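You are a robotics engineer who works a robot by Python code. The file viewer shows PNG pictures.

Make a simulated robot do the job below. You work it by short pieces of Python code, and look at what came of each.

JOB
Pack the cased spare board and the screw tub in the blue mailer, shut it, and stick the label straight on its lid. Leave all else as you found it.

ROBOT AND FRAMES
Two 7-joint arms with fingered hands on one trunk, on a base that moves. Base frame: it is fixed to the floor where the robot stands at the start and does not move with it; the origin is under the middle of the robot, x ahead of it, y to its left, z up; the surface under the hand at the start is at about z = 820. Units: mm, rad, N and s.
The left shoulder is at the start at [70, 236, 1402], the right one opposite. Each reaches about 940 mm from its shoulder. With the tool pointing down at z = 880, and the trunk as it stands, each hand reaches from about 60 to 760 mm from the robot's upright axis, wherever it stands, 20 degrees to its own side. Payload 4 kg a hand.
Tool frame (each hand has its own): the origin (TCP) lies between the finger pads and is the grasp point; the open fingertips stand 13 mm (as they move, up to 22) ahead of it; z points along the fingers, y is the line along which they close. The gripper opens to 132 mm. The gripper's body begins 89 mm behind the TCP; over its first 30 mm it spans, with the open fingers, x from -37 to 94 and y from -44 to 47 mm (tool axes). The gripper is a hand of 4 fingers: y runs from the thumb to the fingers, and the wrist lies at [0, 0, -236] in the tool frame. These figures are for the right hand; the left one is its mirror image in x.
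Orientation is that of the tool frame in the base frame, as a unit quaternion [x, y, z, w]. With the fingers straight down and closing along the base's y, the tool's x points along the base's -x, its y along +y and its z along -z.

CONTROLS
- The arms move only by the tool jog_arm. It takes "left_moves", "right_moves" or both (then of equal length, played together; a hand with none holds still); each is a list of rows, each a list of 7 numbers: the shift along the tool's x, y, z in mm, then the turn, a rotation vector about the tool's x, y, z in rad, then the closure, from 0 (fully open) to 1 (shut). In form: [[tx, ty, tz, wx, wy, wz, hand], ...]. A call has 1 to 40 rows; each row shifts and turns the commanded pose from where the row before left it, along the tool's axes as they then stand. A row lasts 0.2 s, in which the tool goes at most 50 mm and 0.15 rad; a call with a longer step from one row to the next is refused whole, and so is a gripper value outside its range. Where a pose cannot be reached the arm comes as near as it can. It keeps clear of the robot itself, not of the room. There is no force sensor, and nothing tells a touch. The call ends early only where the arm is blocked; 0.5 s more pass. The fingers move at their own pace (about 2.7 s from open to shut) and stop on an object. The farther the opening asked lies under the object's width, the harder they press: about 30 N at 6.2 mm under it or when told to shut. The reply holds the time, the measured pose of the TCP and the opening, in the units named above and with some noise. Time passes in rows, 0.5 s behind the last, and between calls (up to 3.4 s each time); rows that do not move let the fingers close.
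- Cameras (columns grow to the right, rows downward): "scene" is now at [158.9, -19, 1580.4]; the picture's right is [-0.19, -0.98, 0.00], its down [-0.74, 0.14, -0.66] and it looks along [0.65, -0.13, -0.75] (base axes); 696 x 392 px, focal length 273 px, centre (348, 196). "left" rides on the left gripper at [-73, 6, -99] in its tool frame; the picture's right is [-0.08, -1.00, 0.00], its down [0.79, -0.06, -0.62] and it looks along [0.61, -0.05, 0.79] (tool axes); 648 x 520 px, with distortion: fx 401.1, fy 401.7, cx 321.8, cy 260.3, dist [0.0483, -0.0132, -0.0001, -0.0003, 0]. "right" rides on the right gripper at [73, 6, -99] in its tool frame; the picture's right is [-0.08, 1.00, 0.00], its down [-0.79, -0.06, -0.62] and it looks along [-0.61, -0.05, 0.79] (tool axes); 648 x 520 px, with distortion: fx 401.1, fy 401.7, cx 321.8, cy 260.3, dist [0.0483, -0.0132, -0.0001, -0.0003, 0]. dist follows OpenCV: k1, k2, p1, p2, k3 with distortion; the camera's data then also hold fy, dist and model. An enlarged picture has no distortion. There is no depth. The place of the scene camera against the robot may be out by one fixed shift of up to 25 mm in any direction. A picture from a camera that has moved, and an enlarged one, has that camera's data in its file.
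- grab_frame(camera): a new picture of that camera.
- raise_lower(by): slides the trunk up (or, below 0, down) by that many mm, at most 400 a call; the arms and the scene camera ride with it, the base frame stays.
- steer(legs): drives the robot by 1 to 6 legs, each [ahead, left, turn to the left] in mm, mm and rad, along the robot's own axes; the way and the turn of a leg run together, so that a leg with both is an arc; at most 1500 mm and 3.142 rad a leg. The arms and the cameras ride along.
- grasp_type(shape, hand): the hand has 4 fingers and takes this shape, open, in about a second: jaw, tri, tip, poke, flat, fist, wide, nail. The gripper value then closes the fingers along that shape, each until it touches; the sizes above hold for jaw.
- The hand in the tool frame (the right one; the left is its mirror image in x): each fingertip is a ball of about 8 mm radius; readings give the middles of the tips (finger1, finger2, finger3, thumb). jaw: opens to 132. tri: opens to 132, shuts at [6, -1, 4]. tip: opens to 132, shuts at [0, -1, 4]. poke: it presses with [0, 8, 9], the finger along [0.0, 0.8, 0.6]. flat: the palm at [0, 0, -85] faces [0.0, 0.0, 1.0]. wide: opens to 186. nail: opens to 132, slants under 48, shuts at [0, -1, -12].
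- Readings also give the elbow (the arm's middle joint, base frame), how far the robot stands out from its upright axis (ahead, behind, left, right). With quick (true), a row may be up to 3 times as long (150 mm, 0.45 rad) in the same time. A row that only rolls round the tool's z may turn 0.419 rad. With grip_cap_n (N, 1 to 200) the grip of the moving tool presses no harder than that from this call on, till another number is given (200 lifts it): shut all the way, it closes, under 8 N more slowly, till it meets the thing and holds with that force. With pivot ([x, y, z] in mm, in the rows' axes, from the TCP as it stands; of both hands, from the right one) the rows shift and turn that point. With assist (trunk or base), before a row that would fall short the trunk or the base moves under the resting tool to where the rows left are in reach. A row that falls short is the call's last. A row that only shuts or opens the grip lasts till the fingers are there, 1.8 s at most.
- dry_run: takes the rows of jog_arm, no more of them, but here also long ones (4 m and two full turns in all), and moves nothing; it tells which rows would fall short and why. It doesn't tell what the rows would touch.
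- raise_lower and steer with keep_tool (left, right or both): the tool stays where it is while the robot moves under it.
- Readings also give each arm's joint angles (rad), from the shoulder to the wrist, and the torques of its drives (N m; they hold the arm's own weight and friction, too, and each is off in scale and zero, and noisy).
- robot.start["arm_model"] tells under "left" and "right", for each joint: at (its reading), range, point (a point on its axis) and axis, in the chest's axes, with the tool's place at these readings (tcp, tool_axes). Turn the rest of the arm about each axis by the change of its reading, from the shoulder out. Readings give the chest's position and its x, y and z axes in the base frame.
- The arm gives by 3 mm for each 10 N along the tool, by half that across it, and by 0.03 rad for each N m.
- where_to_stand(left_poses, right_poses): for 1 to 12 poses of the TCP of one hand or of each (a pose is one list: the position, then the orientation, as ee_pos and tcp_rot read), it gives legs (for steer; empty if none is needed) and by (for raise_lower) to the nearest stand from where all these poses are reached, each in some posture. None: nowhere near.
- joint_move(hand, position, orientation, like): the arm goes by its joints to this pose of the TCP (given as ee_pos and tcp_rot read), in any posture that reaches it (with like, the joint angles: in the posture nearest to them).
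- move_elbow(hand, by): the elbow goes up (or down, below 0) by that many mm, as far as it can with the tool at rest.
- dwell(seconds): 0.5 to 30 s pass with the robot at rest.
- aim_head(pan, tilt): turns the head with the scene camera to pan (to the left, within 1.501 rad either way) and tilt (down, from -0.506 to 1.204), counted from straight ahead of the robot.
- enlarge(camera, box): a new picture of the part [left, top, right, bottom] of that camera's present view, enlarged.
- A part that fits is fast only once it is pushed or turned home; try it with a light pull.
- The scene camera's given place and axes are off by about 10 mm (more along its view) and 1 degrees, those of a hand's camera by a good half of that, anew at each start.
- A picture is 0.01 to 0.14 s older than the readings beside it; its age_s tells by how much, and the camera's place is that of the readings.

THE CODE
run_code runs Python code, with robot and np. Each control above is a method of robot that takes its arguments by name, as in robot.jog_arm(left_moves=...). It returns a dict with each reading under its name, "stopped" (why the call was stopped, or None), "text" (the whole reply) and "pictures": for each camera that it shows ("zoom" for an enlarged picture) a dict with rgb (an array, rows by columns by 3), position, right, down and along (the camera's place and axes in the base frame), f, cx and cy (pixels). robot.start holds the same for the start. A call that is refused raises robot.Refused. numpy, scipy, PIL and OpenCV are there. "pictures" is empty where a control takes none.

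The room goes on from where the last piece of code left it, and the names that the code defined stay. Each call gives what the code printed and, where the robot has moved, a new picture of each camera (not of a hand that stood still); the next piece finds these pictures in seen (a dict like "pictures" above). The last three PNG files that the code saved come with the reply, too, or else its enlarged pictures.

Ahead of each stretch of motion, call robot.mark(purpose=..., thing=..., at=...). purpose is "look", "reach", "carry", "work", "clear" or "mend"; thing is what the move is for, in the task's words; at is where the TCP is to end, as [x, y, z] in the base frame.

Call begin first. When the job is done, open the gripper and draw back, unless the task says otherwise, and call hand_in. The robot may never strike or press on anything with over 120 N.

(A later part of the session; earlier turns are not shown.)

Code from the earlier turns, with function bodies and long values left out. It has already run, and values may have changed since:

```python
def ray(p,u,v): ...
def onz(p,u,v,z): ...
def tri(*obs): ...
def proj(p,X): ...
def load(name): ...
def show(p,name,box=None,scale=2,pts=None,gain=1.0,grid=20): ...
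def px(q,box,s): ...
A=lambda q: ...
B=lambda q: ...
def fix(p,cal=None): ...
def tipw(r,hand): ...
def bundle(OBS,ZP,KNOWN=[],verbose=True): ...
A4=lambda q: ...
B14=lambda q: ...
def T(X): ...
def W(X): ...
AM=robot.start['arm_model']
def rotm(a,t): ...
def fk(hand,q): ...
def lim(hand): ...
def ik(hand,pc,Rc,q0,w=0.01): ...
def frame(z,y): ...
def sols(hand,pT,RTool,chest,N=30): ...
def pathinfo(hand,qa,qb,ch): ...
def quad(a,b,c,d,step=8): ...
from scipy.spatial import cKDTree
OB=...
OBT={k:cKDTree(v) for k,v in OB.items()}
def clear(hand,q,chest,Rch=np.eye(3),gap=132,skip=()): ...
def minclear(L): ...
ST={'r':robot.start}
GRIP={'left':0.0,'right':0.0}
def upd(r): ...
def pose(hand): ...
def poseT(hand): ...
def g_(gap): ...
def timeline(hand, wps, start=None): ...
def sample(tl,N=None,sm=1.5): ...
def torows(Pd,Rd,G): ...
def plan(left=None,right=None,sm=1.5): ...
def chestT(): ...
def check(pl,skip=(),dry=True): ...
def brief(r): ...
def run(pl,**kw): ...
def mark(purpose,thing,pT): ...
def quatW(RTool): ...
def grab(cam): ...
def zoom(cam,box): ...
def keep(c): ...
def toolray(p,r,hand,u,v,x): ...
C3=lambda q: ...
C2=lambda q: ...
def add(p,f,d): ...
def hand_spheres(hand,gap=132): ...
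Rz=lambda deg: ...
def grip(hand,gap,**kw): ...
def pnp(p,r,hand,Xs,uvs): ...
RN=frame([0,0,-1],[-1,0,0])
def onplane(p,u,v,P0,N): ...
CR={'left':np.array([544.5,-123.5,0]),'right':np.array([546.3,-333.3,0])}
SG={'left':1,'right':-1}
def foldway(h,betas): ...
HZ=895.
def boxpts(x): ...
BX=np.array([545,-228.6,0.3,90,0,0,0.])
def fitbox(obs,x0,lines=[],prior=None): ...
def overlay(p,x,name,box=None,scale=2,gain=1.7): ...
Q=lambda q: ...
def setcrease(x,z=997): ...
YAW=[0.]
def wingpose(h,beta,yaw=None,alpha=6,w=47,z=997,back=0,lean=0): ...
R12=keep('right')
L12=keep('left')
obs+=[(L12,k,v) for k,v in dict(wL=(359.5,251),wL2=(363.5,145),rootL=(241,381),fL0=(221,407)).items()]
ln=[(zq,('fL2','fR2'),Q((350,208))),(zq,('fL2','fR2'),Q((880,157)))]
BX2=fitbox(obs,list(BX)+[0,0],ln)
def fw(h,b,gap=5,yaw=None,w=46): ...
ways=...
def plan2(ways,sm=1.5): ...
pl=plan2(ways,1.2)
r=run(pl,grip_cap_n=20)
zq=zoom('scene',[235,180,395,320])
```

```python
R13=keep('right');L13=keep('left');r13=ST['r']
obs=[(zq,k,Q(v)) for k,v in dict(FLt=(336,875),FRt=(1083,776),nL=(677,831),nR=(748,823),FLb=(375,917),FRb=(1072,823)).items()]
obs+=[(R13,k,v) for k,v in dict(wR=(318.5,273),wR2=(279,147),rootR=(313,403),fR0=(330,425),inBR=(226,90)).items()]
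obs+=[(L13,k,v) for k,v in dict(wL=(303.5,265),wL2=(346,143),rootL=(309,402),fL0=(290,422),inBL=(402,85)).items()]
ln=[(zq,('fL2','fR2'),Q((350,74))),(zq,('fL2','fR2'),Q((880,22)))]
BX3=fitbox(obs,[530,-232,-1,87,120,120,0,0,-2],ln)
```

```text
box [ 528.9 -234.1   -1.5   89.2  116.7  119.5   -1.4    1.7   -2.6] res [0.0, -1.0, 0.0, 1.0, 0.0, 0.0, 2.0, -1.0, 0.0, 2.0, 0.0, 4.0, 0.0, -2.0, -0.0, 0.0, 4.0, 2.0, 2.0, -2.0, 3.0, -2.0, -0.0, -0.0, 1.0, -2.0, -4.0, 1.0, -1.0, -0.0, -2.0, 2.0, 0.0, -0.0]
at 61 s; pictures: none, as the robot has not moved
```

```python
def fw2(h,b,gap,yaw,back=0):
    return (*wingpose(h,b,yaw=yaw,alpha=18,lean=11,w=46,z=996,back=back),g_(gap),25,0.1)
pl=plan2({h:[fw2(h,112,12,104),fw2(h,96,40,96)] for h in ('left','right')},1.2)
mark("clear","blue mailer",pl['right'][0][-1])
r=run(pl)
zq=zoom('scene',[235,180,395,320]);show(zq,'a',box=[100,0,600,392],scale=2.6,gain=1.7)
```

```text
left T [ 483.5 -128.   998.4] z [0.32, -0.16, -0.93] y [0.02, -0.98, 0.18] gap 39.1 q [1.567, 0.625, -2.014, 2.412, -1.122, -0.681, 1.712] elbow [ 469.2  178.9 1386.3]
right T [ 477.4 -333.3 1000.4] z [0.33, 0.14, -0.93] y [0.07, 0.98, 0.17] gap 40.2 q [1.635, 0.501, -2.079, 2.423, -1.147, -0.677, 1.934] elbow [ 496.  -613.6 1404.8]
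stopped None t 63.1 base [231.6, -124.9, 0.677] chest [ 107.7 -238.5 1398.3]
left joints allow a turn about the tool's z of [4.712, -1.222]
right joints allow a turn about the tool's z of [1.047, -5.061]
at 63 s; pictures: scene, right, left, a.png
```

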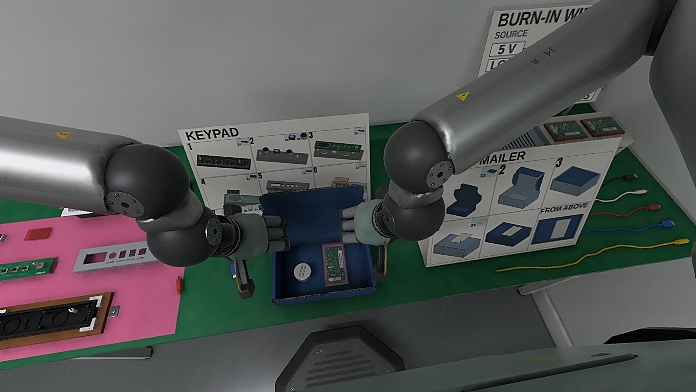

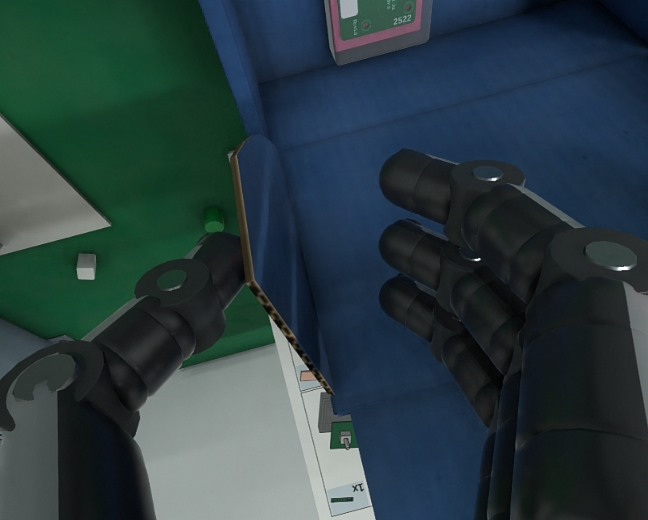

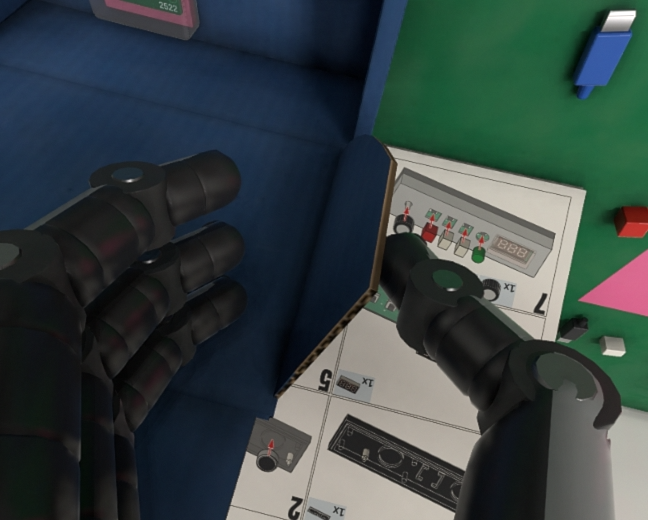

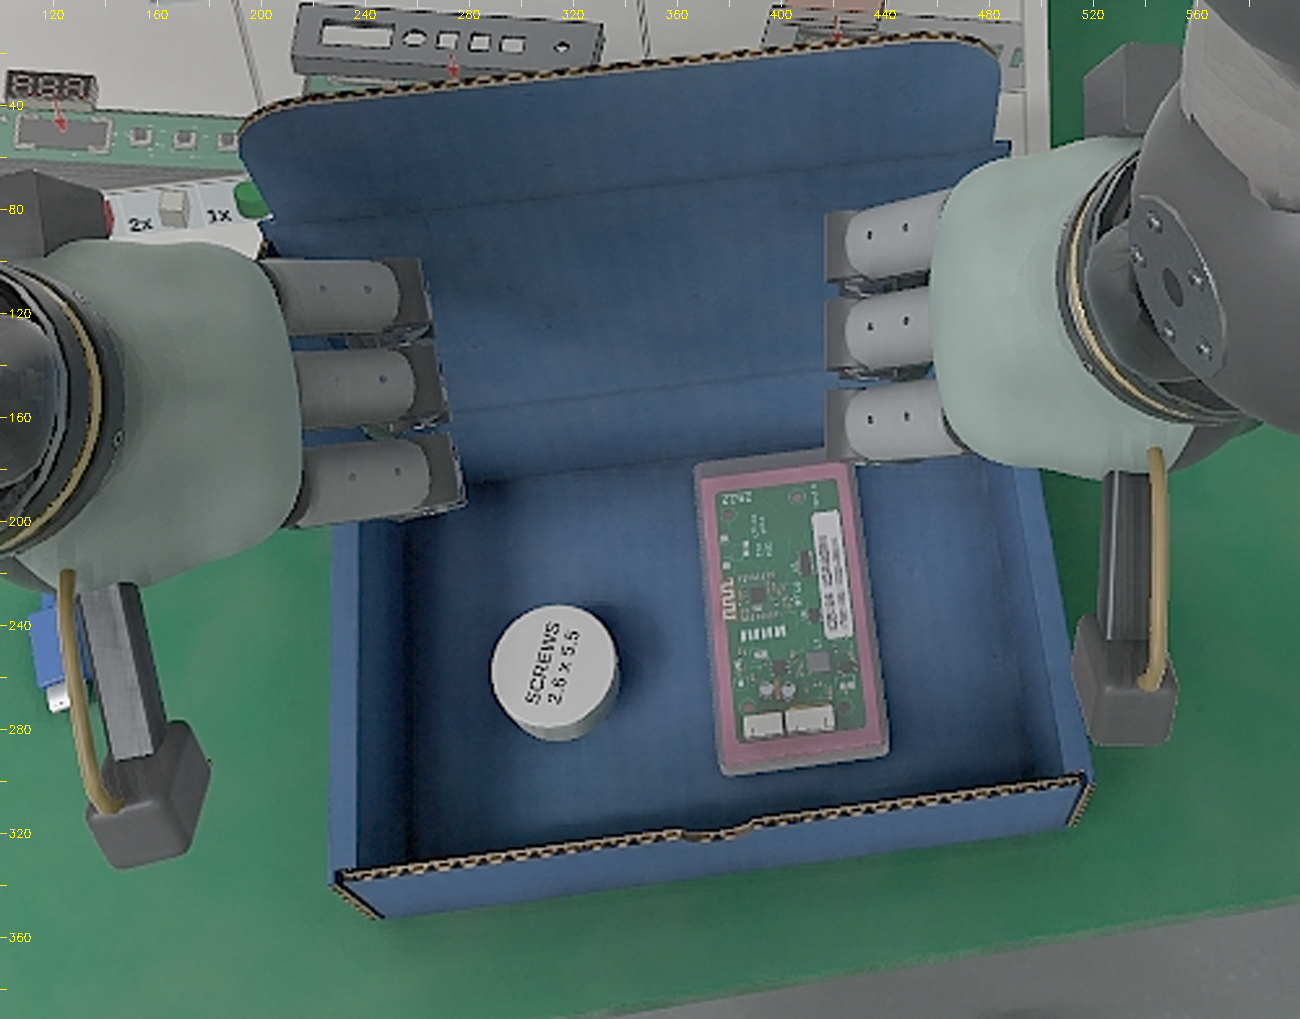

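```python
R14=keep('right');L14=keep('left');r14=ST['r']
obs=[(zq,k,Q(v)) for k,v in dict(FLt=(339,876),FRt=(1083,777),nL=(680,834),nR=(750,826),FLb=(380,918),FRb=(1072,825),lidL=(260,223),lidR=(1010,142)).items()]
obs+=[(R14,k,v) for k,v in dict(wR=(249,282),wR2=(234,156),rootR=(332,395),fR0=(351,415),inBR=(258,83)).items()]
obs+=[(L14,k,v) for k,v in dict(wL=(373,290),wL2=(394,162),rootL=(277,397),inBL=(364,76)).items()]
ln=[(zq,('fL2','fR2'),Q((350,94))),(zq,('fL2','fR2'),Q((880,41)))]
BX4=fitbox(obs,[530,-232,-1,87,80,80,0,0,-2],ln)
print(T(tipw(r14,'left')),T(tipw(r14,'right')));D=boxpts(BX4);print(D['wL'],D['wR'])
show(R14,'b',box=[140,100,400,440],scale=3,gain=2);show(L14,'c',box=[240,100,500,440],scale=3,gain=2)
```

```text
box [ 529.7 -234.    -1.2   89.1   68.3   75.9   -0.4    1.1   -4. ] res [2.0, -0.0, -0.0, 1.0, 0.0, -1.0, 2.0, -1.0, 1.0, 2.0, 0.0, 2.0, 2.0, 1.0, 0.0, 2.0, 1.0, -0.0, -1.0, 1.0, 3.0, -1.0, -1.0, -2.0, 3.0, -1.0, -0.0, 0.0, -0.0, -0.0, -1.0, 2.0, 1.0, 4.0, -0.0, 0.0]
[[ 464.1 -158.5  991.3]
 [ 486.  -157.1  997.6]
 [ 508.1 -153.5 1004.1]
 [ 483.   -99.5  988.9]] [[ 460.1 -302.2  993. ]
 [ 481.2 -305.   999.6]
 [ 502.1 -307.1 1007.7]
 [ 476.7 -361.3  992.9]]
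[ 478.4 -106.2 1005.7] [ 470.9 -352.  1005.7]
at 63 s; pictures: b.png, c.png
```

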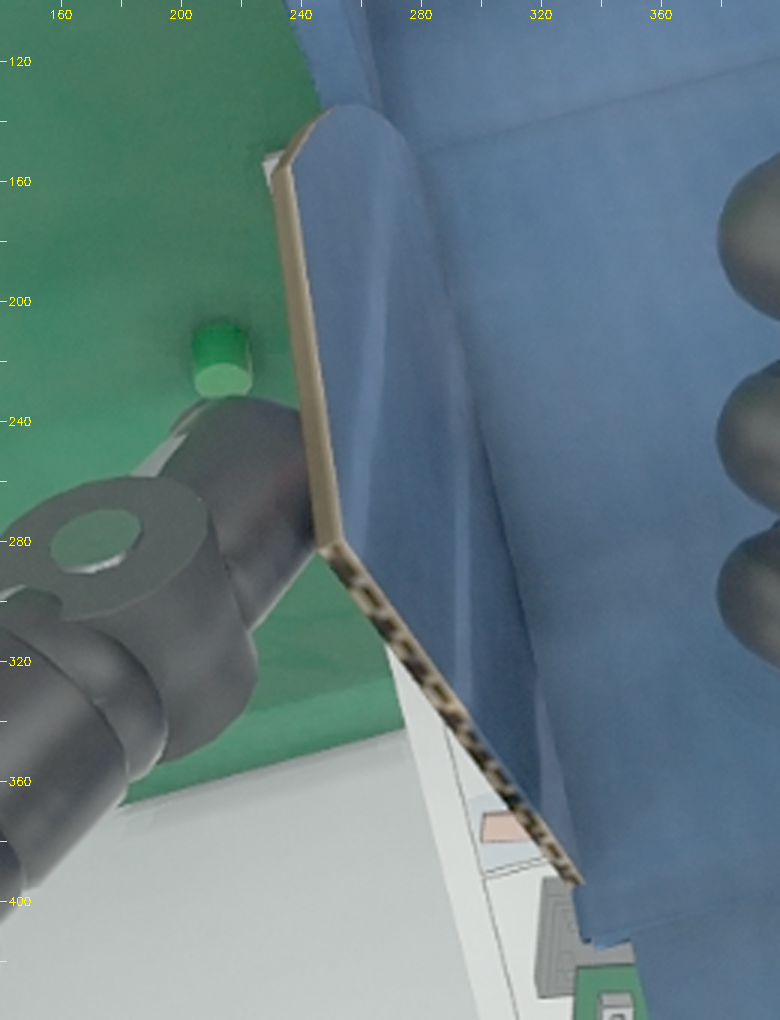

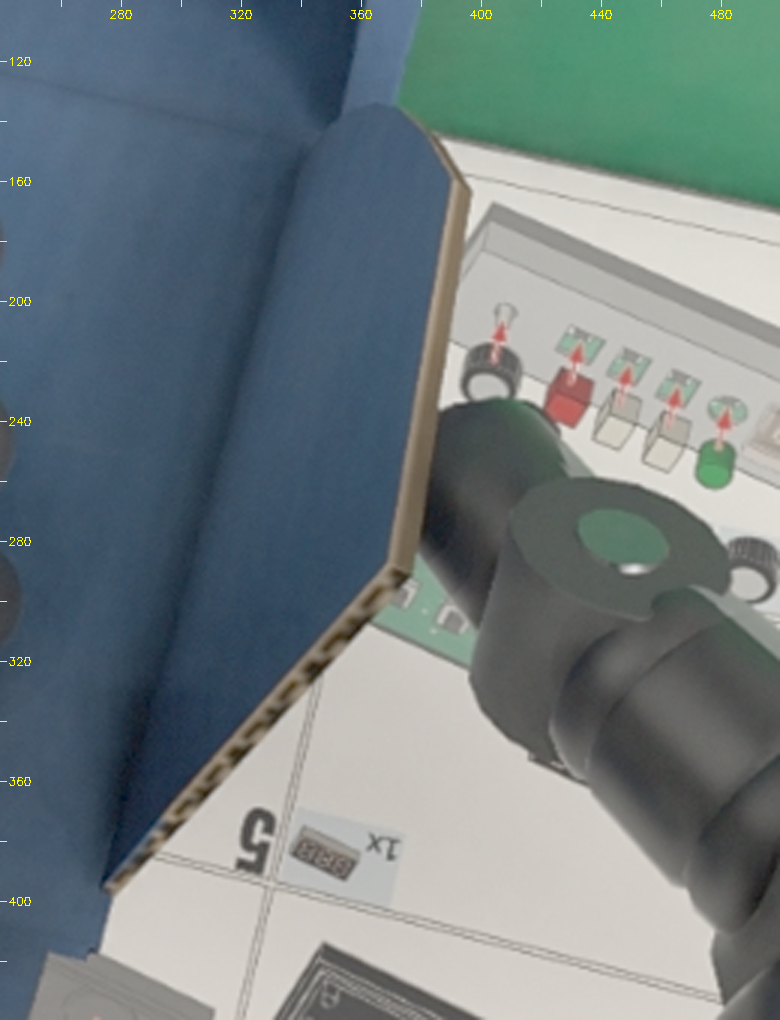

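```python
def setbox(x):
    D=boxpts(x);R_=Rz(x[2]);o=np.array([x[0],x[1],HZ+(x[8] if len(x)>8 else 0)]);L=lambda *v:R_@np.array(v,float)+o
    OB['lid']=quad(D['hL'],D['hR'],D['lidR'],D['lidL'],4)
    OB['flap']=np.vstack([quad(D['fL0'],D['fR0'],D['fR1'],D['fL1'],4),quad(D['fL1'],D['fR1'],D['fR2'],D['fL2'],4)])
    OB['wings']=np.vstack([quad(D['h'+s],D['w'+s+'2'],D['w'+s],D['root'+s],3) for s in 'LR']+[quad(D['h'+s],D['w'+s+'3'],D['w'+s+'2'],D['h'+s],3) for s in 'LR'])
    OB['walls']=np.vstack([quad(L(a,-117,-70),L(a,117,-70),L(a,117,-2),L(a,-117,-2),5) for a in (-148.5,1)]+[quad(L(-148,b,-70),L(1,b,-70),L(1,b,-2),L(-148,b,-2),5) for b in (-117,-107,107,117)])
    for k in ('lid','flap','wings','walls'): OBT[k]=cKDTree(OB[k])
BXc=np.array([529.3,-234,-1.3,89,67,70,0,0,-2.5]);setbox(BXc);setcrease(BXc);print(CR)
def sqpose(h,beta,ad,psi,pitch=0,zf=997,out=0,behind=14,r_=44,lift=0):
    s=SG[h];R_=Rz(YAW[0]);b=np.radians(beta)
    e=np.array([-np.sin(b),s*np.cos(b),0]);m=np.array([-np.cos(b),-s*np.sin(b),0])
    a=np.radians(ad);Rt=frame([0,-s*np.cos(a),-np.sin(a)],[-1,0,0])
    Rt=Rz(-s*psi)@rotm([0,1,0],-np.radians(pitch))@Rt
    xin=Rt[:,0]*s     # toward the inner finger
    Cf=r_*e-(10.5+out)*m;mid=Cf-23*xin
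    Dc=(behind-mid[0])/(-Rt[0,1]);gap=Dc-18
    tcp=mid-Rt[:,1]*(Dc/2-1)-4.5*Rt[:,2]
    return CR[h]+R_@tcp+[0,0,zf+lift],R_@Rt,gap
def sqway(h,b,**k):
    p,Rm,gap=sqpose(h,b,np.interp(b,[67,135],[76,48]),np.interp(b,[80,135],[0,15]),pitch=np.interp(b,[90,140],[0,6]),behind=np.interp(b,[115,135],[14,10.5]),**k)
    return p,Rm,g_(gap)
c,Rc=chestT()
for h in ('left','right'):
    q=np.array(ST['r'][h+'_joint angles'])
    for b in (67,90,115,140,160):
        p,Rm,g=sqway(h,b);q,e=ik(h,Rc.T@(p-c),Rc.T@Rm,q)
        x=BXc.copy();x[4]=x[5]=b;setbox(x)
        print(h,b,p,'gap',round(132*(1-g)),round(e,1),np.round(q,2).tolist(),clear(h,q,c,Rc,132*(1-g),('wall','sign','burn')))
setbox(BXc)
ways={}
for h in ('left','right'):
    p,Rm=poseT(h);s=SG[h];p0,R0_,g0=sqway(h,67,out=9)
    ways[h]=[(p+[0,s*5,14],None,None,14),(p+[0,s*12,52],None,None,25),(p0+[0,0,52],R0_,g0,30,0.14),(p0,None,None,22)]
pl=plan2(ways,1.5);check(pl,skip=('wall','sign','burn'),dry=False)
print(robot.dry_run(left_moves=torows(*pl['left']),right_moves=torows(*pl['right']))['text'])
```

```text
{'left': array([ 529.9, -128.6,    0. ]), 'right': array([ 525.1, -339.3,    0. ])}
left 67 [518.8 -78.1 995.8] gap 32 0.0 [1.72, 0.82, -2.12, 2.12, -0.91, -0.04, -0.38] {'guide': 388, 'keypad': 98, 'lid': 36, 'wings': 1, 'flap': 45, 'walls': 98, 'table': 153}
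left 90 [515.2 -96.2 992. ] gap 39 0.0 [1.67, 0.9, -2.12, 2.1, -0.77, 0.03, -0.53] {'guide': 373, 'keypad': 97, 'lid': 22, 'wings': 2, 'flap': 42, 'walls': 88, 'table': 146}
left 115 [ 516.  -120.6  989.4] gap 37 0.0 [1.6, 0.93, -2.12, 2.04, -0.62, 0.15, -0.75] {'guide': 353, 'keypad': 93, 'lid': 3, 'wings': 2, 'flap': 30, 'walls': 73, 'table': 139}
left 140 [ 519.1 -141.5  987.1] gap 25 0.0 [1.53, 0.91, -2.11, 1.95, -0.51, 0.3, -0.9] {'guide': 335, 'keypad': 87, 'lid': -1, 'wings': 2, 'flap': 25, 'walls': 67, 'table': 134}
left 160 [ 524.6 -150.9  986.5] gap 13 0.0 [1.52, 0.88, -2.1, 1.93, -0.5, 0.29, -0.89] {'guide': 323, 'keypad': 82, 'lid': -1, 'wings': 2, 'flap': 17, 'walls': 67, 'table': 134}
right 67 [ 511.7 -389.3  995.8] gap 32 0.0 [1.79, 0.79, -2.21, 2.17, -0.84, -0.07, -0.27] {'guide': 45, 'keypad': 100, 'lid': 36, 'wings': 1, 'flap': 45, 'walls': 98, 'table': 153}
right 90 [ 509. -371.  992.] gap 39 0.0 [1.73, 0.88, -2.21, 2.15, -0.7, -0.02, -0.44] {'guide': 34, 'keypad': 97, 'lid': 22, 'wings': 2, 'flap': 42, 'walls': 88, 'table': 146}
right 115 [ 510.9 -346.7  989.4] gap 37 0.0 [1.66, 0.92, -2.21, 2.09, -0.53, 0.09, -0.67] {'guide': 21, 'keypad': 93, 'lid': 3, 'wings': 2, 'flap': 30, 'walls': 73, 'table': 139}
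right 140 [ 514.9 -326.   987.1] gap 25 0.0 [1.59, 0.91, -2.21, 2.0, -0.41, 0.23, -0.83] {'guide': 28, 'keypad': 87, 'lid': -1, 'wings': 2, 'flap': 25, 'walls': 67, 'table': 134}
right 160 [ 520.9 -316.8  986.5] gap 13 0.0 [1.58, 0.88, -2.2, 1.98, -0.41, 0.23, -0.81] {'guide': 37, 'keypad': 82, 'lid': -1, 'wings': 2, 'flap': 17, 'walls': 67, 'table': 134}
left 19 rows; ik err 0.4 q [1.37, 0.91, -1.65, 2.09, -1.2, -0.12, -0.48] {'guide': 319, 'keypad': 97, 'lid': 12, 'wings': -2, 'flap': 12, 'walls': 90, 'table': 153}
right 19 rows; ik err 4.0 q [1.34, 0.92, -1.63, 2.13, -1.2, -0.16, -0.39] {'guide': 43, 'keypad': 100, 'lid': 13, 'wings': -4, 'flap': 12, 'walls': 92, 'table': 153}
every row is in reach
left fingertips at the last pose, as now bent (base frame): [[418.0, 267.0, 985.0], [431.0, 249.0, 990.0], [445.0, 231.0, 995.0], [477.0, 284.0, 991.0]]
right fingertips at the last pose, as now bent (base frame): [[638.0, -27.0, 986.0], [625.0, -10.0, 991.0], [612.0, 8.0, 997.0], [671.0, 24.0, 993.0]]
at 63 s; pictures: scene
```

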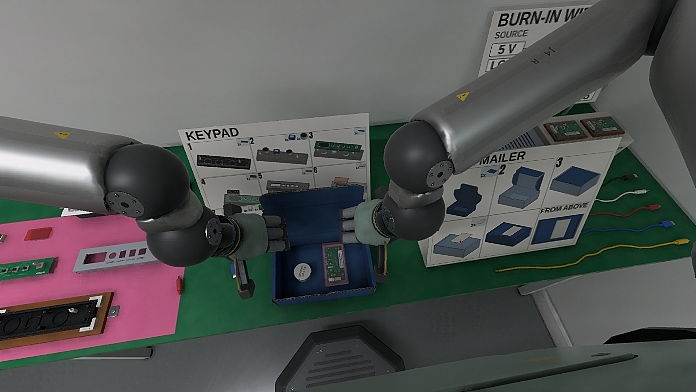

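```python
ways={}
for h in ('left','right'):
    p,Rm=poseT(h);s=SG[h];p0,R0_,g0=sqway(h,67,out=15);g0=g_(36)
    ways[h]=[(p+[0,s*6,14],None,None,14),(p+[0,s*13,52],None,None,25),(p0+[0,0,50],R0_,g0,30,0.14),(p0,None,None,22)]
pl=plan2(ways,1.5);check(pl,skip=('wall','sign','burn'),dry=False)
mark("reach","blue mailer",pl['right'][0][-1])
r=run(pl)
zq=zoom('scene',[235,180,395,320]);show(zq,'a',box=[100,0,600,392],scale=2.6,gain=1.7)
```

```text
left 19 rows; ik err 0.4 q [1.33, 0.93, -1.61, 2.08, -1.22, -0.12, -0.5] {'guide': 319, 'keypad': 96, 'lid': 12, 'wings': -2, 'flap': 12, 'walls': 90, 'table': 153}
right 19 rows; ik err 4.3 q [1.34, 0.94, -1.63, 2.13, -1.2, -0.15, -0.4] {'guide': 42, 'keypad': 100, 'lid': 13, 'wings': -4, 'flap': 11, 'walls': 92, 'table': 153}
left T [ 483.9 -111.8 1049.7] z [0.31, -0.18, -0.93] y [-0.04, -0.98, 0.17] gap 38.9 q [1.723, 0.717, -1.96, 2.513, -1.168, -0.508, 1.681] elbow [ 449.1  205.3 1423.2]
right T [ 478.6 -343.1 1048.8] z [0.32, 0.15, -0.93] y [0.02, 0.99, 0.17] gap 39.7 q [1.494, 0.651, -1.695, 2.522, -1.464, -0.536, 1.911] elbow [ 474.  -654.2 1367.5]
stopped None t 64.8 base [231.6, -124.9, 0.677] chest [ 108.1 -237.5 1394.3]
right hand out of reach, approached as far as the arm can row 4 (row 4: joint 4, 5 at its end (1 is at the shoulder); short by 5.0 mm and 0.017 rad)
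left joints allow a turn about the tool's z of [4.538, -1.222]
right joints allow a turn about the tool's z of [1.047, -4.887]
at 65 s; pictures: scene, right, left, a.png
```

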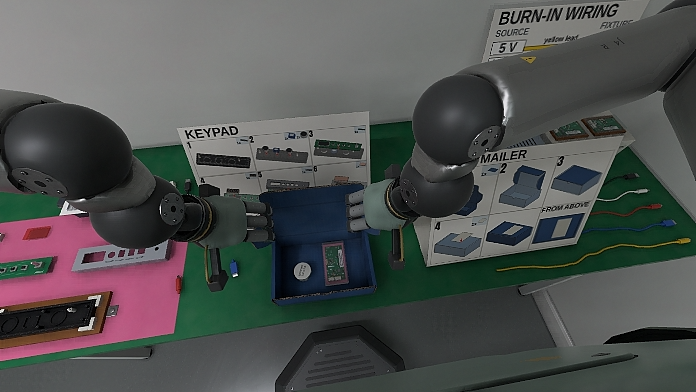

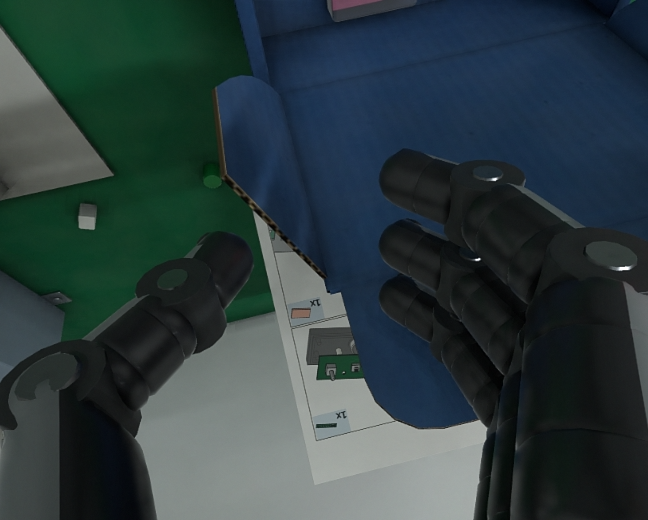

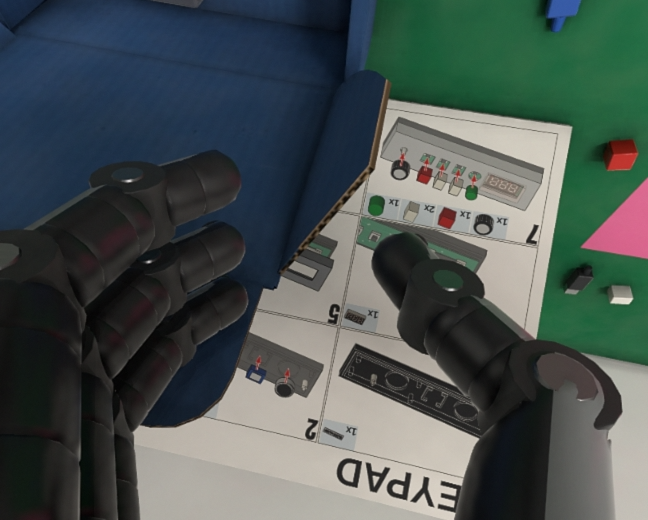

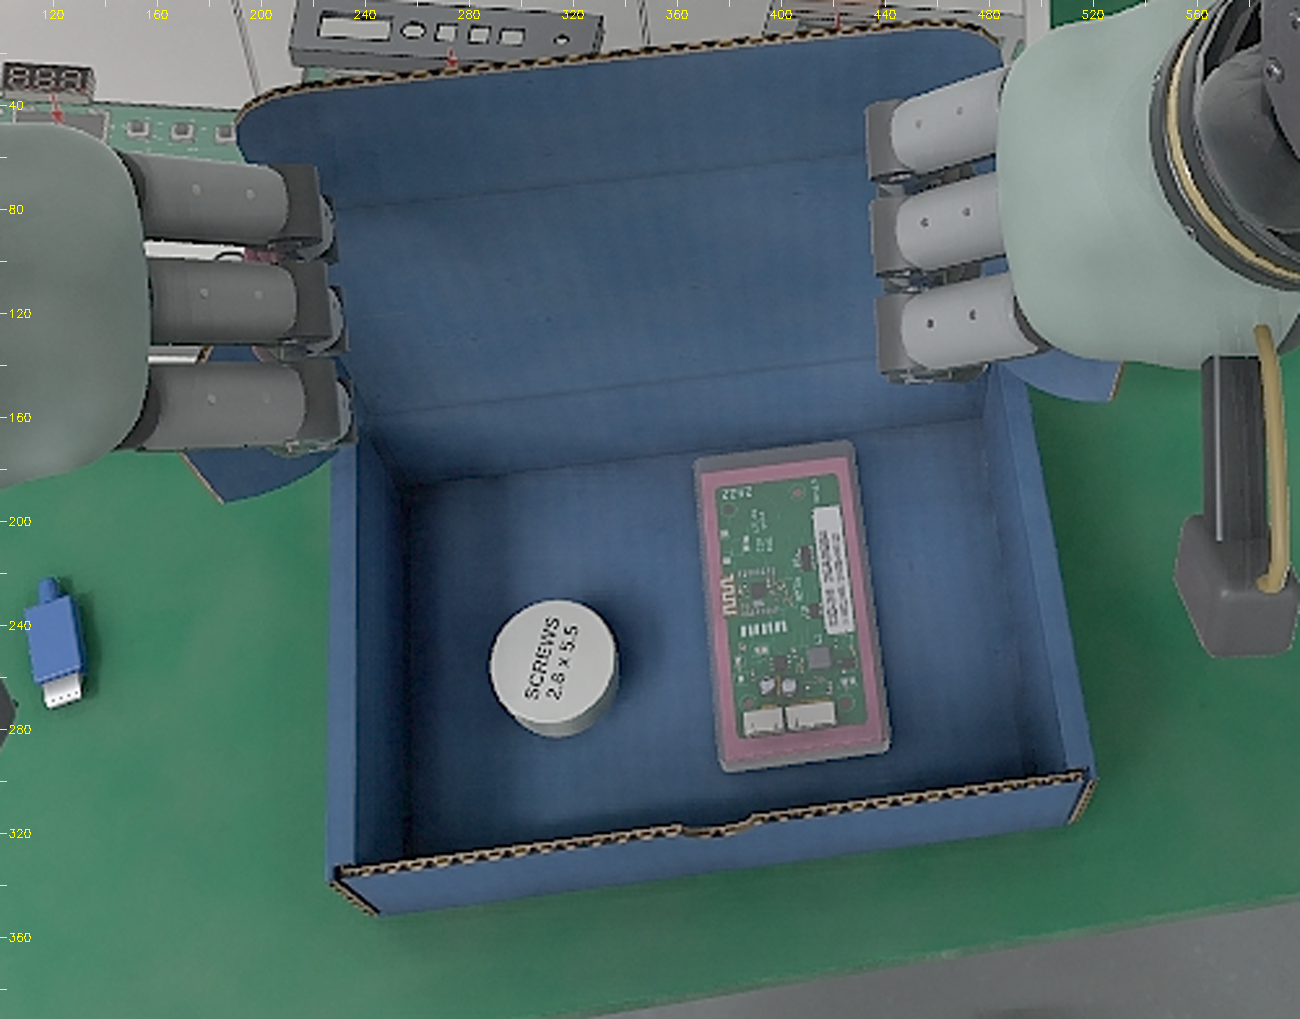

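```python
GRIP['left']=GRIP['right']=g_(40)
R15=keep('right');L15=keep('left');r15=ST['r']
obs=[(zq,k,Q(v)) for k,v in dict(FLt=(338,872),FRt=(1085,773),nL=(680,829),nR=(750,821),FLb=(378,914),FRb=(1073,822),wL2=(222,501),wR2=(1113,400),inBL=(405,486),inBR=(983,416)).items()]
obs+=[(R15,k,v) for k,v in dict(wR=(224,176),wR2=(214.5,89),rootR=(326,277),fR0=(341,293),inBR=(262,37)).items()]
obs+=[(L15,k,v) for k,v in dict(wL=(372,168),wL2=(388,81),rootL=(279,273),fL0=(263,289),inBL=(348,33)).items()]
ln=[(zq,('fL2','fR2'),Q((350,80))),(zq,('fL2','fR2'),Q((880,28)))]
BX5=fitbox(obs,[530,-232,-1,87,60,60,0,0,-2],ln)
```

```text
box [ 530.2 -234.6   -1.2   89.6   57.9   58.5   -2.     0.3   -4.1] res [3.0, -1.0, 0.0, 0.0, 1.0, -0.0, 3.0, -1.0, 2.0, 0.0, 1.0, 1.0, 2.0, 1.0, 2.0, 0.0, 1.0, 1.0, -0.0, 2.0, -0.0, -1.0, -0.0, -1.0, 2.0, 0.0, 0.0, -2.0, 2.0, -0.0, -0.0, 1.0, 1.0, 1.0, -1.0, 3.0, 1.0, 1.0, 7.0, 2.0, -0.0, 0.0]
at 65 s; pictures: none, as the robot has not moved
```

```python
BXc=np.array([530,-234.4,-1.2,89.6,58,58.5,0,0,-3]);setbox(BXc);setcrease(BXc)
HING=np.array([BXc[0],BXc[1],HZ+BXc[8]])
def corner(h,beta,phi,psi,ad,r_=40,sf=104,out=0,behind=12,lagr=0,gap=None):
    # finger ball on the wing's outer face, thumb behind the lid; all turned with the lid
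    s=SG[h];b=np.radians(beta)
    e=np.array([-np.sin(b),s*np.cos(b),0]);m=np.array([-np.cos(b),-s*np.sin(b),0])
    a=np.radians(ad);Rt=frame([0,-s*np.cos(a),-np.sin(a)],[-1,0,0])
    Rt=rotm([0,1,0],np.radians(lagr))@Rz(-s*psi)@Rt
    xin=Rt[:,0]*s
    Cf=r_*e-(10.5+out)*m+[0,s*105,sf];mid=Cf-23*xin
    Dc=(behind-mid[0])/(-Rt[0,1]) if gap is None else gap+18
    tcp=mid-Rt[:,1]*(Dc/2-1)-4.5*Rt[:,2];thumb=mid-Rt[:,1]*Dc
    Rl=Rz(YAW[0])@rotm([0,1,0],-np.radians(90-phi))
    return HING+Rl@tcp,Rl@Rt,Dc-18,thumb
def margin(h,q):
    r=np.array(AM[h]['range']);return round(float(min((q-r[:,0]).min(),(r[:,1]-q).min())),2)
SEQ=[(58,89.6,0,78,0),(80,89.6,18,70,0),(98,88,38,62,0),(98,70,38,62,5),(98,50,38,62,10),(98,32,38,62,15)]
for dn in (0,-90):
  c,Rc=chestT();c=c+[dn,0,0];print('base',dn)
  for h in ('left','right'):
    q=np.array(ST['r'][h+'_joint angles']);q[6]=0;q[3]=2.1
    for b,phi,psi,ad,lg in SEQ:
        p,Rm,gap,th_=corner(h,b,phi,psi,ad,lagr=lg);q,e=ik(h,Rc.T@(p-c),Rc.T@Rm,q)
        x=BXc.copy();x[4]=x[5]=b;x[3]=phi;setbox(x)
        print(h,b,phi,p,'gap',round(gap),'th',th_,round(e,1),np.round(q,2).tolist(),margin(h,q),list(clear(h,q,c,Rc,gap,('wall','sign','burn','table')).values()))
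  for pitch,pp in [(35,[362,-234,1015]),(50,[400,-234,935])]:
    Rm=rotm([0,1,0],-np.radians(pitch))@RN;q,e=ik('right',Rc.T@(np.array(pp)-c),Rc.T@Rm,q);print('flap',pitch,round(e,1),np.round(q,2).tolist(),fk('right',q)[2][3:5]+c)
setbox(BXc);print(list(OBT))
```

```text
base 0
left 58 89.6 [523.4 -75.7 995.6] gap 22 th [ 12.  157.6  99.2] 0.0 [1.62, 0.83, -1.96, 2.11, -1.05, -0.08, -0.38] 0.41 [390, 95, 32, -2, 44, 98, 154]
left 80 89.6 [522.3 -96.6 992.3] gap 27 th [ 12.  128.9  96.1] 0.0 [1.6, 0.82, -1.97, 2.01, -0.96, 0.09, -0.76] 0.5 [378, 91, 17, 1, 35, 90, 148]
left 98 88 [ 521.2 -121.9  988.8] gap 33 th [12.  94.1 93.2] 0.0 [1.59, 0.71, -2.0, 1.86, -0.94, 0.32, -1.12] 0.52 [346, 83, 1, 1, 18, 78, 141]
left 98 70 [ 492.7 -121.8  977.9] gap 35 th [12.  93.2 88.5] 0.0 [1.57, 0.83, -2.02, 2.12, -0.84, -0.04, -1.12] 0.39 [346, 121, 1, 1, 21, 66, 129]
left 98 50 [ 467.5 -121.9  956.7] gap 37 th [12.  92.  83.7] 0.0 [1.46, 0.93, -2.09, 2.31, -0.66, -0.48, -1.28] 0.2 [348, 136, 1, 1, 25, 43, 107]
left 98 32 [ 453.1 -122.4  931.6] gap 40 th [12.  90.4 78.6] 0.0 [1.25, 1.0, -2.19, 2.36, -0.18, -0.8, -1.79] 0.16 [347, 138, 1, 1, 29, 13, 80]
right 58 89.6 [ 516.8 -392.7  995.6] gap 22 th [  12.  -157.6   99.2] 0.0 [1.37, 0.88, -1.65, 2.13, -1.23, -0.17, -0.34] 0.23 [43, 96, 32, -2, 44, 98, 154]
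right 80 89.6 [ 516.5 -371.8  992.3] gap 27 th [  12.  -128.9   96.1] 0.0 [1.35, 0.88, -1.65, 2.04, -1.14, -0.01, -0.74] 0.32 [14, 90, 17, 1, 35, 90, 148]
right 98 88 [ 516.5 -346.4  988.8] gap 33 th [ 12.  -94.1  93.2] 0.0 [1.36, 0.78, -1.68, 1.88, -1.15, 0.2, -1.13] 0.32 [38, 89, 1, 1, 18, 78, 141]
right 98 70 [ 488.  -345.4  977.9] gap 35 th [ 12.  -93.2  88.5] 0.0 [1.31, 0.89, -1.7, 2.15, -1.03, -0.14, -1.1] 0.37 [41, 121, 1, 1, 21, 66, 129]
right 98 50 [ 462.8 -344.2  956.7] gap 37 th [ 12.  -92.   83.7] 0.0 [1.18, 0.97, -1.77, 2.33, -0.83, -0.57, -1.25] 0.18 [60, 135, 1, 1, 25, 43, 107]
right 98 32 [ 448.5 -343.1  931.6] gap 40 th [ 12.  -90.4  78.6] 0.1 [0.96, 1.04, -1.89, 2.37, -0.26, -0.89, -1.82] 0.14 [74, 137, 1, 1, 29, 13, 80]
flap 35 12.8 [0.71, 0.39, -1.84, 2.47, -0.0, -1.98, -1.31] [[ 384.8 -577.9 1138. ]
 [ 270.2 -325.4 1188.5]]
flap 50 1.1 [0.97, 0.14, -2.28, 2.15, -0.02, -1.98, -0.85] [[ 449.1 -498.1 1183.4]
 [ 275.1 -291.  1104.2]]
base -90
left 58 89.6 [523.4 -75.7 995.6] gap 22 th [ 12.  157.6  99.2] 0.0 [1.62, 0.7, -1.94, 1.78, -1.05, 0.07, -0.53] 0.42 [390, 95, 32, -2, 44, 98, 154]
left 80 89.6 [522.3 -96.6 992.3] gap 27 th [ 12.  128.9  96.1] 0.0 [1.61, 0.67, -1.97, 1.67, -0.98, 0.26, -0.9] 0.49 [378, 91, 17, 1, 35, 90, 148]
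left 98 88 [ 521.2 -121.9  988.8] gap 33 th [12.  94.1 93.2] 0.0 [1.61, 0.54, -2.04, 1.49, -0.96, 0.51, -1.26] 0.5 [346, 83, 1, 1, 18, 78, 141]
left 98 70 [ 492.7 -121.8  977.9] gap 35 th [12.  93.2 88.5] 0.0 [1.61, 0.7, -2.03, 1.82, -0.83, 0.15, -1.21] 0.53 [346, 121, 1, 1, 21, 66, 129]
left 98 50 [ 467.5 -121.9  956.7] gap 37 th [12.  92.  83.7] 0.0 [1.54, 0.82, -2.08, 2.06, -0.65, -0.26, -1.3] 0.45 [348, 136, 1, 1, 25, 43, 107]
left 98 32 [ 453.1 -122.4  931.6] gap 40 th [12.  90.4 78.6] 0.0 [1.4, 0.89, -2.16, 2.16, -0.34, -0.59, -1.58] 0.36 [347, 138, 1, 1, 29, 13, 80]
right 58 89.6 [ 516.8 -392.7  995.6] gap 22 th [  12.  -157.6   99.2] 0.0 [1.4, 0.76, -1.63, 1.8, -1.24, -0.06, -0.53] 0.22 [43, 96, 32, -2, 44, 98, 154]
right 80 89.6 [ 516.5 -371.8  992.3] gap 27 th [  12.  -128.9   96.1] 0.0 [1.39, 0.74, -1.64, 1.69, -1.18, 0.12, -0.91] 0.29 [14, 90, 17, 1, 35, 90, 148]
right 98 88 [ 516.5 -346.4  988.8] gap 33 th [ 12.  -94.1  93.2] 0.0 [1.42, 0.61, -1.71, 1.5, -1.2, 0.34, -1.31] 0.27 [38, 89, 1, 1, 18, 78, 141]
right 98 70 [ 488.  -345.4  977.9] gap 35 th [ 12.  -93.2  88.5] 0.0 [1.37, 0.77, -1.69, 1.84, -1.04, 0.02, -1.23] 0.42 [41, 121, 1, 1, 21, 66, 129]
right 98 50 [ 462.8 -344.2  956.7] gap 37 th [ 12.  -92.   83.7] 0.0 [1.27, 0.89, -1.74, 2.08, -0.84, -0.37, -1.3] 0.43 [60, 135, 1, 1, 25, 43, 107]
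right 98 32 [ 448.5 -343.1  931.6] gap 40 th [ 12.  -90.4  78.6] 0.0 [1.13, 0.95, -1.83, 2.18, -0.49, -0.69, -1.61] 0.33 [74, 137, 1, 1, 29, 13, 80]
flap 35 0.0 [0.62, 0.41, -1.55, 2.34, 0.04, -1.94, -1.62] [[ 276.1 -582.4 1125.4]
 [ 239.5 -309.2 1184.1]]
flap 50 0.0 [1.02, 0.28, -2.11, 2.08, -0.06, -1.77, -0.98] [[ 365.4 -543.9 1202.8]
 [ 258.6 -300.  1110.3]]
['guide', 'keypad', 'lid', 'burn', 'wall', 'sign', 'wings', 'flap', 'walls']
at 65 s; pictures: none, as the robot has not moved
```

```python
mark("reach","blue mailer",poseT('right')[0])
r=upd(robot.steer(legs=[[-130,0,0]],keep_tool='both'));brief(r)
zq=zoom('scene',[235,130,395,270]);show(zq,'a',box=[100,0,600,392],scale=2.6,gain=1.7)
overlay(zq,BXc,'b',box=[100,0,600,392],scale=2.2)
```

```text
left T [ 483.6 -113.2 1049. ] z [0.31, -0.18, -0.93] y [-0.04, -0.98, 0.17] gap 38.9 q [1.696, 0.724, -1.901, 2.105, -1.054, -0.312, 1.288] elbow [ 313.9  205.6 1417.4]
right T [ 478.2 -343.1 1048.3] z [0.32, 0.15, -0.93] y [0.02, 0.99, 0.17] gap 39.7 q [1.463, 0.698, -1.6, 2.103, -1.304, -0.417, 1.405] elbow [ 329.2 -670.1 1364. ]
stopped None t 68.1 base [125.3, -202.9, 0.674] chest [ -21.8 -238.5 1394.8]
at 68 s; pictures: scene, a.png, b.png
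```

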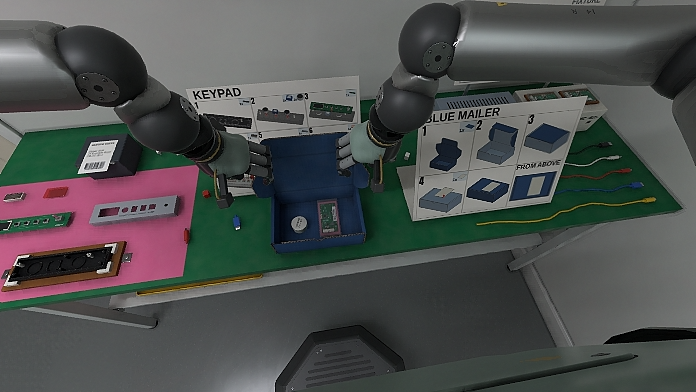

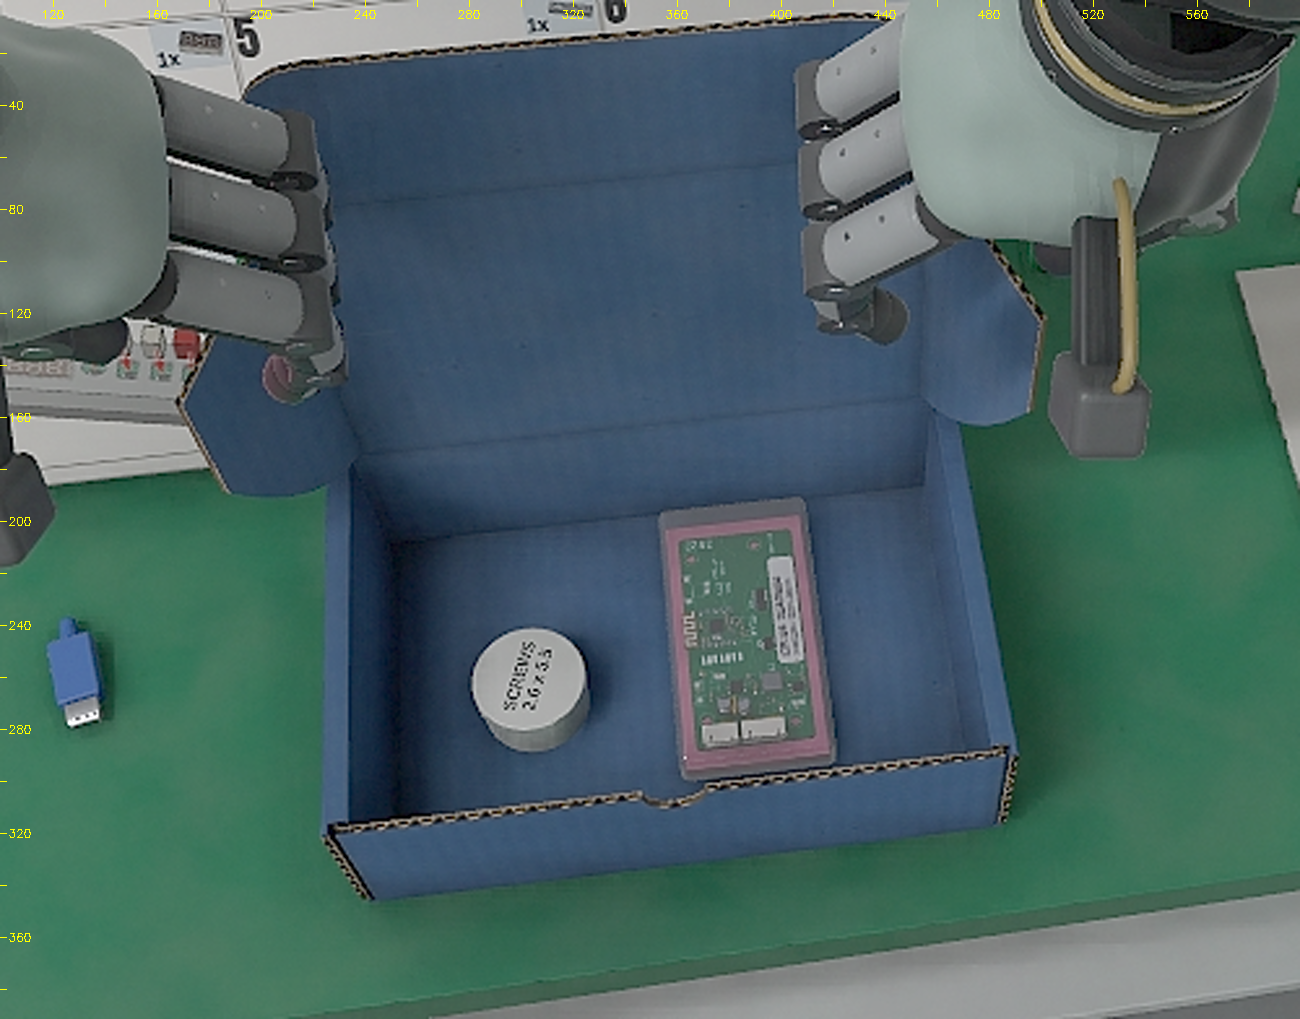

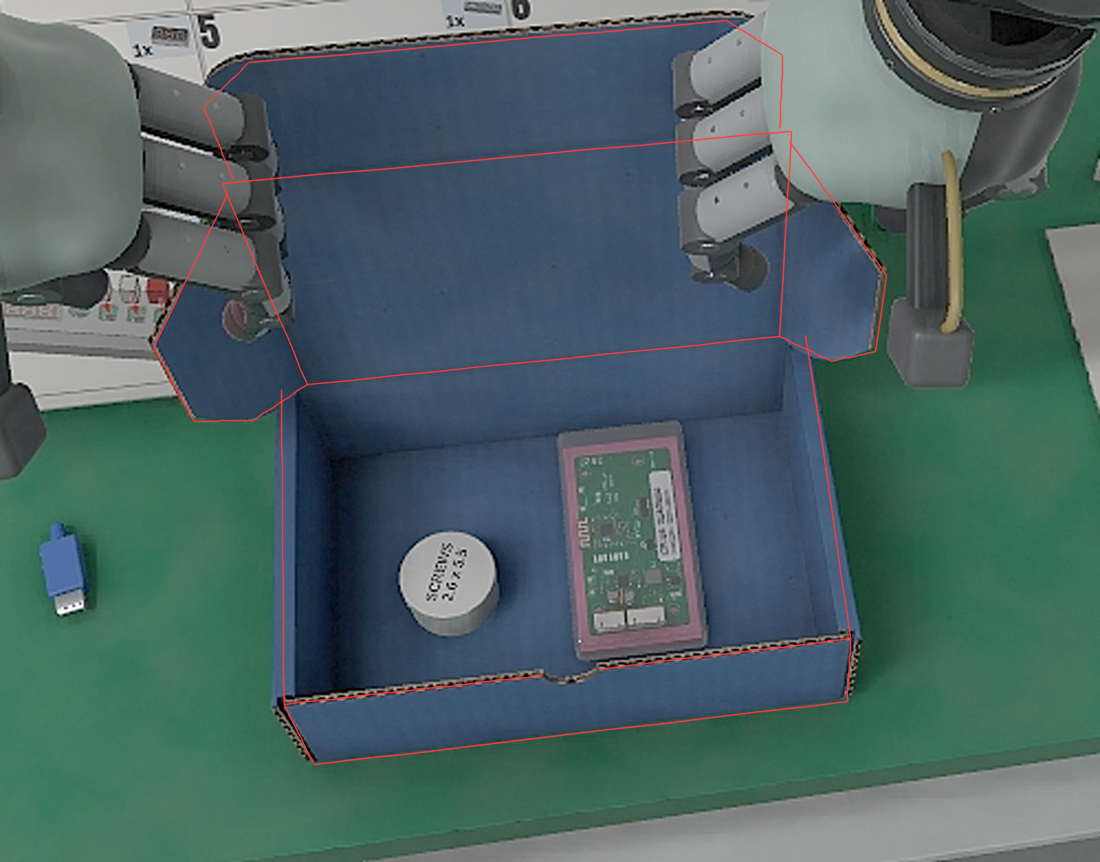

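```python
def cw(h,b,phi,psi,ad,lg=0,v=25,wm=0.12,**k):
    p,Rm,gap,_=corner(h,b,phi,psi,ad,lagr=lg,**k);return (p,Rm,g_(gap),v,wm)
ways={}
for h in ('left','right'):
    p,Rm=poseT(h);a0=cw(h,58,89.6,0,80,out=12,behind=24)
    ways[h]=[(a0[0]+[0,0,50],a0[1],a0[2],30,0.14),(a0[0],None,None,22),cw(h,72,89.6,2,74,behind=18,v=14),cw(h,86,89.6,14,68,behind=16,v=12),cw(h,95,89.6,28,64,behind=15,v=12),cw(h,99,89.6,38,62,behind=12,v=12)]
pl=plan2(ways,1.3);check(pl,skip=('wall','sign','burn','wings'),dry=False)
Pd,Rd,G=pl['right'];c,Rc=chestT()
for i in range(len(Pd)):
    S=hand_spheres('right',132*(1-G[i]));C=S[:,:3]@Rd[i].T+Pd[i]
    print(i,Pd[i],round(132*(1-G[i])),'wing',round(float((OBT['wings'].query(C)[0]-S[:,3]).min())),'guide',round(float((OBT['guide'].query(C)[0]-S[:,3]).min())))
print(robot.dry_run(left_moves=torows(*pl['left']),right_moves=torows(*pl['right']))['text'])
```

```text
left 23 rows; ik err 0.0 q [1.7, 0.37, -2.28, 1.29, -0.79, 0.75, -1.22] {'guide': 340, 'keypad': 78, 'lid': 1, 'flap': 16, 'walls': 78, 'table': 142}
right 23 rows; ik err 0.0 q [1.53, 0.47, -1.91, 1.27, -1.12, 0.54, -1.36] {'guide': 14, 'keypad': 85, 'lid': 1, 'flap': 15, 'walls': 78, 'table': 142}
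0 [ 478.2 -343.1 1048.3] 40 wing 21 guide 126
1 [ 479.8 -345.1 1048.2] 40 wing 21 guide 122
2 [ 483.6 -349.9 1048.1] 39 wing 22 guide 111
3 [ 487.6 -354.9 1047.9] 38 wing 24 guide 101
4 [ 491.6 -359.9 1047.8] 37 wing 27 guide 93
5 [ 495.5 -364.9 1047.6] 36 wing 25 guide 85
6 [ 499.5 -370.  1047.5] 35 wing 23 guide 78
7 [ 503.5 -375.  1047.3] 34 wing 21 guide 74
8 [ 507.5 -380.  1047.2] 33 wing 20 guide 71
9 [ 511.4 -385.  1047. ] 32 wing 19 guide 69
10 [ 515.4 -390.  1046.8] 31 wing 20 guide 69
11 [ 519.4 -395.1 1046.7] 30 wing 22 guide 70
12 [ 523.4 -400.1 1046.5] 29 wing 26 guide 70
13 [ 525.6 -402.9 1037.3] 28 wing 22 guide 58
14 [ 525.7 -403.1 1016.8] 28 wing 14 guide 47
15 [ 524.7 -400.8  999.4] 29 wing 8 guide 38
16 [ 520.2 -390.6  994.8] 32 wing -3 guide 36
17 [ 517.2 -380.6  993.4] 34 wing -10 guide 30
18 [ 517.  -373.1  992.2] 34 wing -7 guide 20
19 [ 517.3 -366.1  991.2] 34 wing -4 guide 14
20 [ 518.1 -359.6  990.5] 34 wing -3 guide 14
21 [ 518.8 -353.3  989.8] 34 wing -4 guide 22
22 [ 519.1 -347.9  989.3] 34 wing -6 guide 35
23 [ 519.2 -345.7  989.1] 34 wing -7 guide 40
every row is in reach
left fingertips at the last pose, as now bent (base frame): [[459.0, 246.0, 973.0], [458.0, 225.0, 984.0], [458.0, 204.0, 994.0], [516.0, 225.0, 985.0]]
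right fingertips at the last pose, as now bent (base frame): [[632.0, 17.0, 975.0], [613.0, 23.0, 986.0], [593.0, 28.0, 996.0], [628.0, 77.0, 987.0]]
at 68 s; pictures: scene
```

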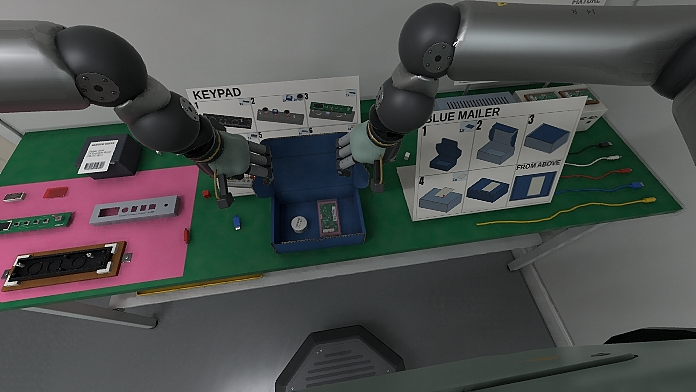

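```python
ways={}
for h in ('left','right'):
    p,Rm=poseT(h);a0=cw(h,58,89.6,0,82,out=12,behind=24)
    ways[h]=[(a0[0]+[0,0,50],a0[1],a0[2],30,0.14),(a0[0],None,None,22),cw(h,72,89.6,0,81,behind=18,v=14),cw(h,87,89.6,5,78,behind=16,v=12),cw(h,96,89.6,22,73,behind=15,v=12),cw(h,99,89.6,38,65,behind=12,v=12)]
pl=plan2(ways,1.3);check(pl,skip=('wall','sign','burn','wings'),dry=False)
mark("work","blue mailer",pl['right'][0][-1])
r=run(pl)
print(r['left_fingertips'],r['right_fingertips'])
zq=zoom('scene',[235,130,395,270]);show(zq,'a',box=[100,0,600,392],scale=2.6,gain=1.7)
```

```text
left 23 rows; ik err 0.0 q [1.71, 0.38, -2.26, 1.33, -0.82, 0.68, -1.21] {'guide': 340, 'keypad': 84, 'lid': 2, 'flap': 14, 'walls': 80, 'table': 144}
right 23 rows; ik err 0.0 q [1.53, 0.48, -1.88, 1.31, -1.14, 0.47, -1.34] {'guide': 28, 'keypad': 87, 'lid': 2, 'flap': 14, 'walls': 80, 'table': 144}
left T [ 523.9 -121.5  989. ] z [-0.26, -0.33, -0.91] y [-0.77, 0.63, -0.01] gap 33.9 q [1.707, 0.405, -2.215, 1.356, -0.857, 0.644, -1.222] elbow [ 368.5  112.4 1418.7]
right T [ 518.8 -345.7  990.2] z [-0.25, 0.34, -0.91] y [-0.8, -0.6, -0.0] gap 34.0 q [1.585, 0.489, -1.965, 1.361, -1.065, 0.504, -1.281] elbow [ 366.2 -610.  1388.3]
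stopped None t 73.2 base [125.4, -202.8, 0.674] chest [ -21.2 -238.2 1393. ]
left joints allow a turn about the tool's z of [1.92, -4.538]
right joints allow a turn about the tool's z of [4.363, -2.094]
[[-22.3, 24.7, 4.5], [-0.3, 24.8, 5.2], [22.6, 25.2, 6.1], [-0.3, -26.0, 3.9]] [[23.3, 25.0, 4.8], [-0.2, 24.7, 4.6], [-23.3, 25.7, 5.6], [-0.1, -24.5, 4.4]]
at 73 s; pictures: scene, right, left, a.png
```

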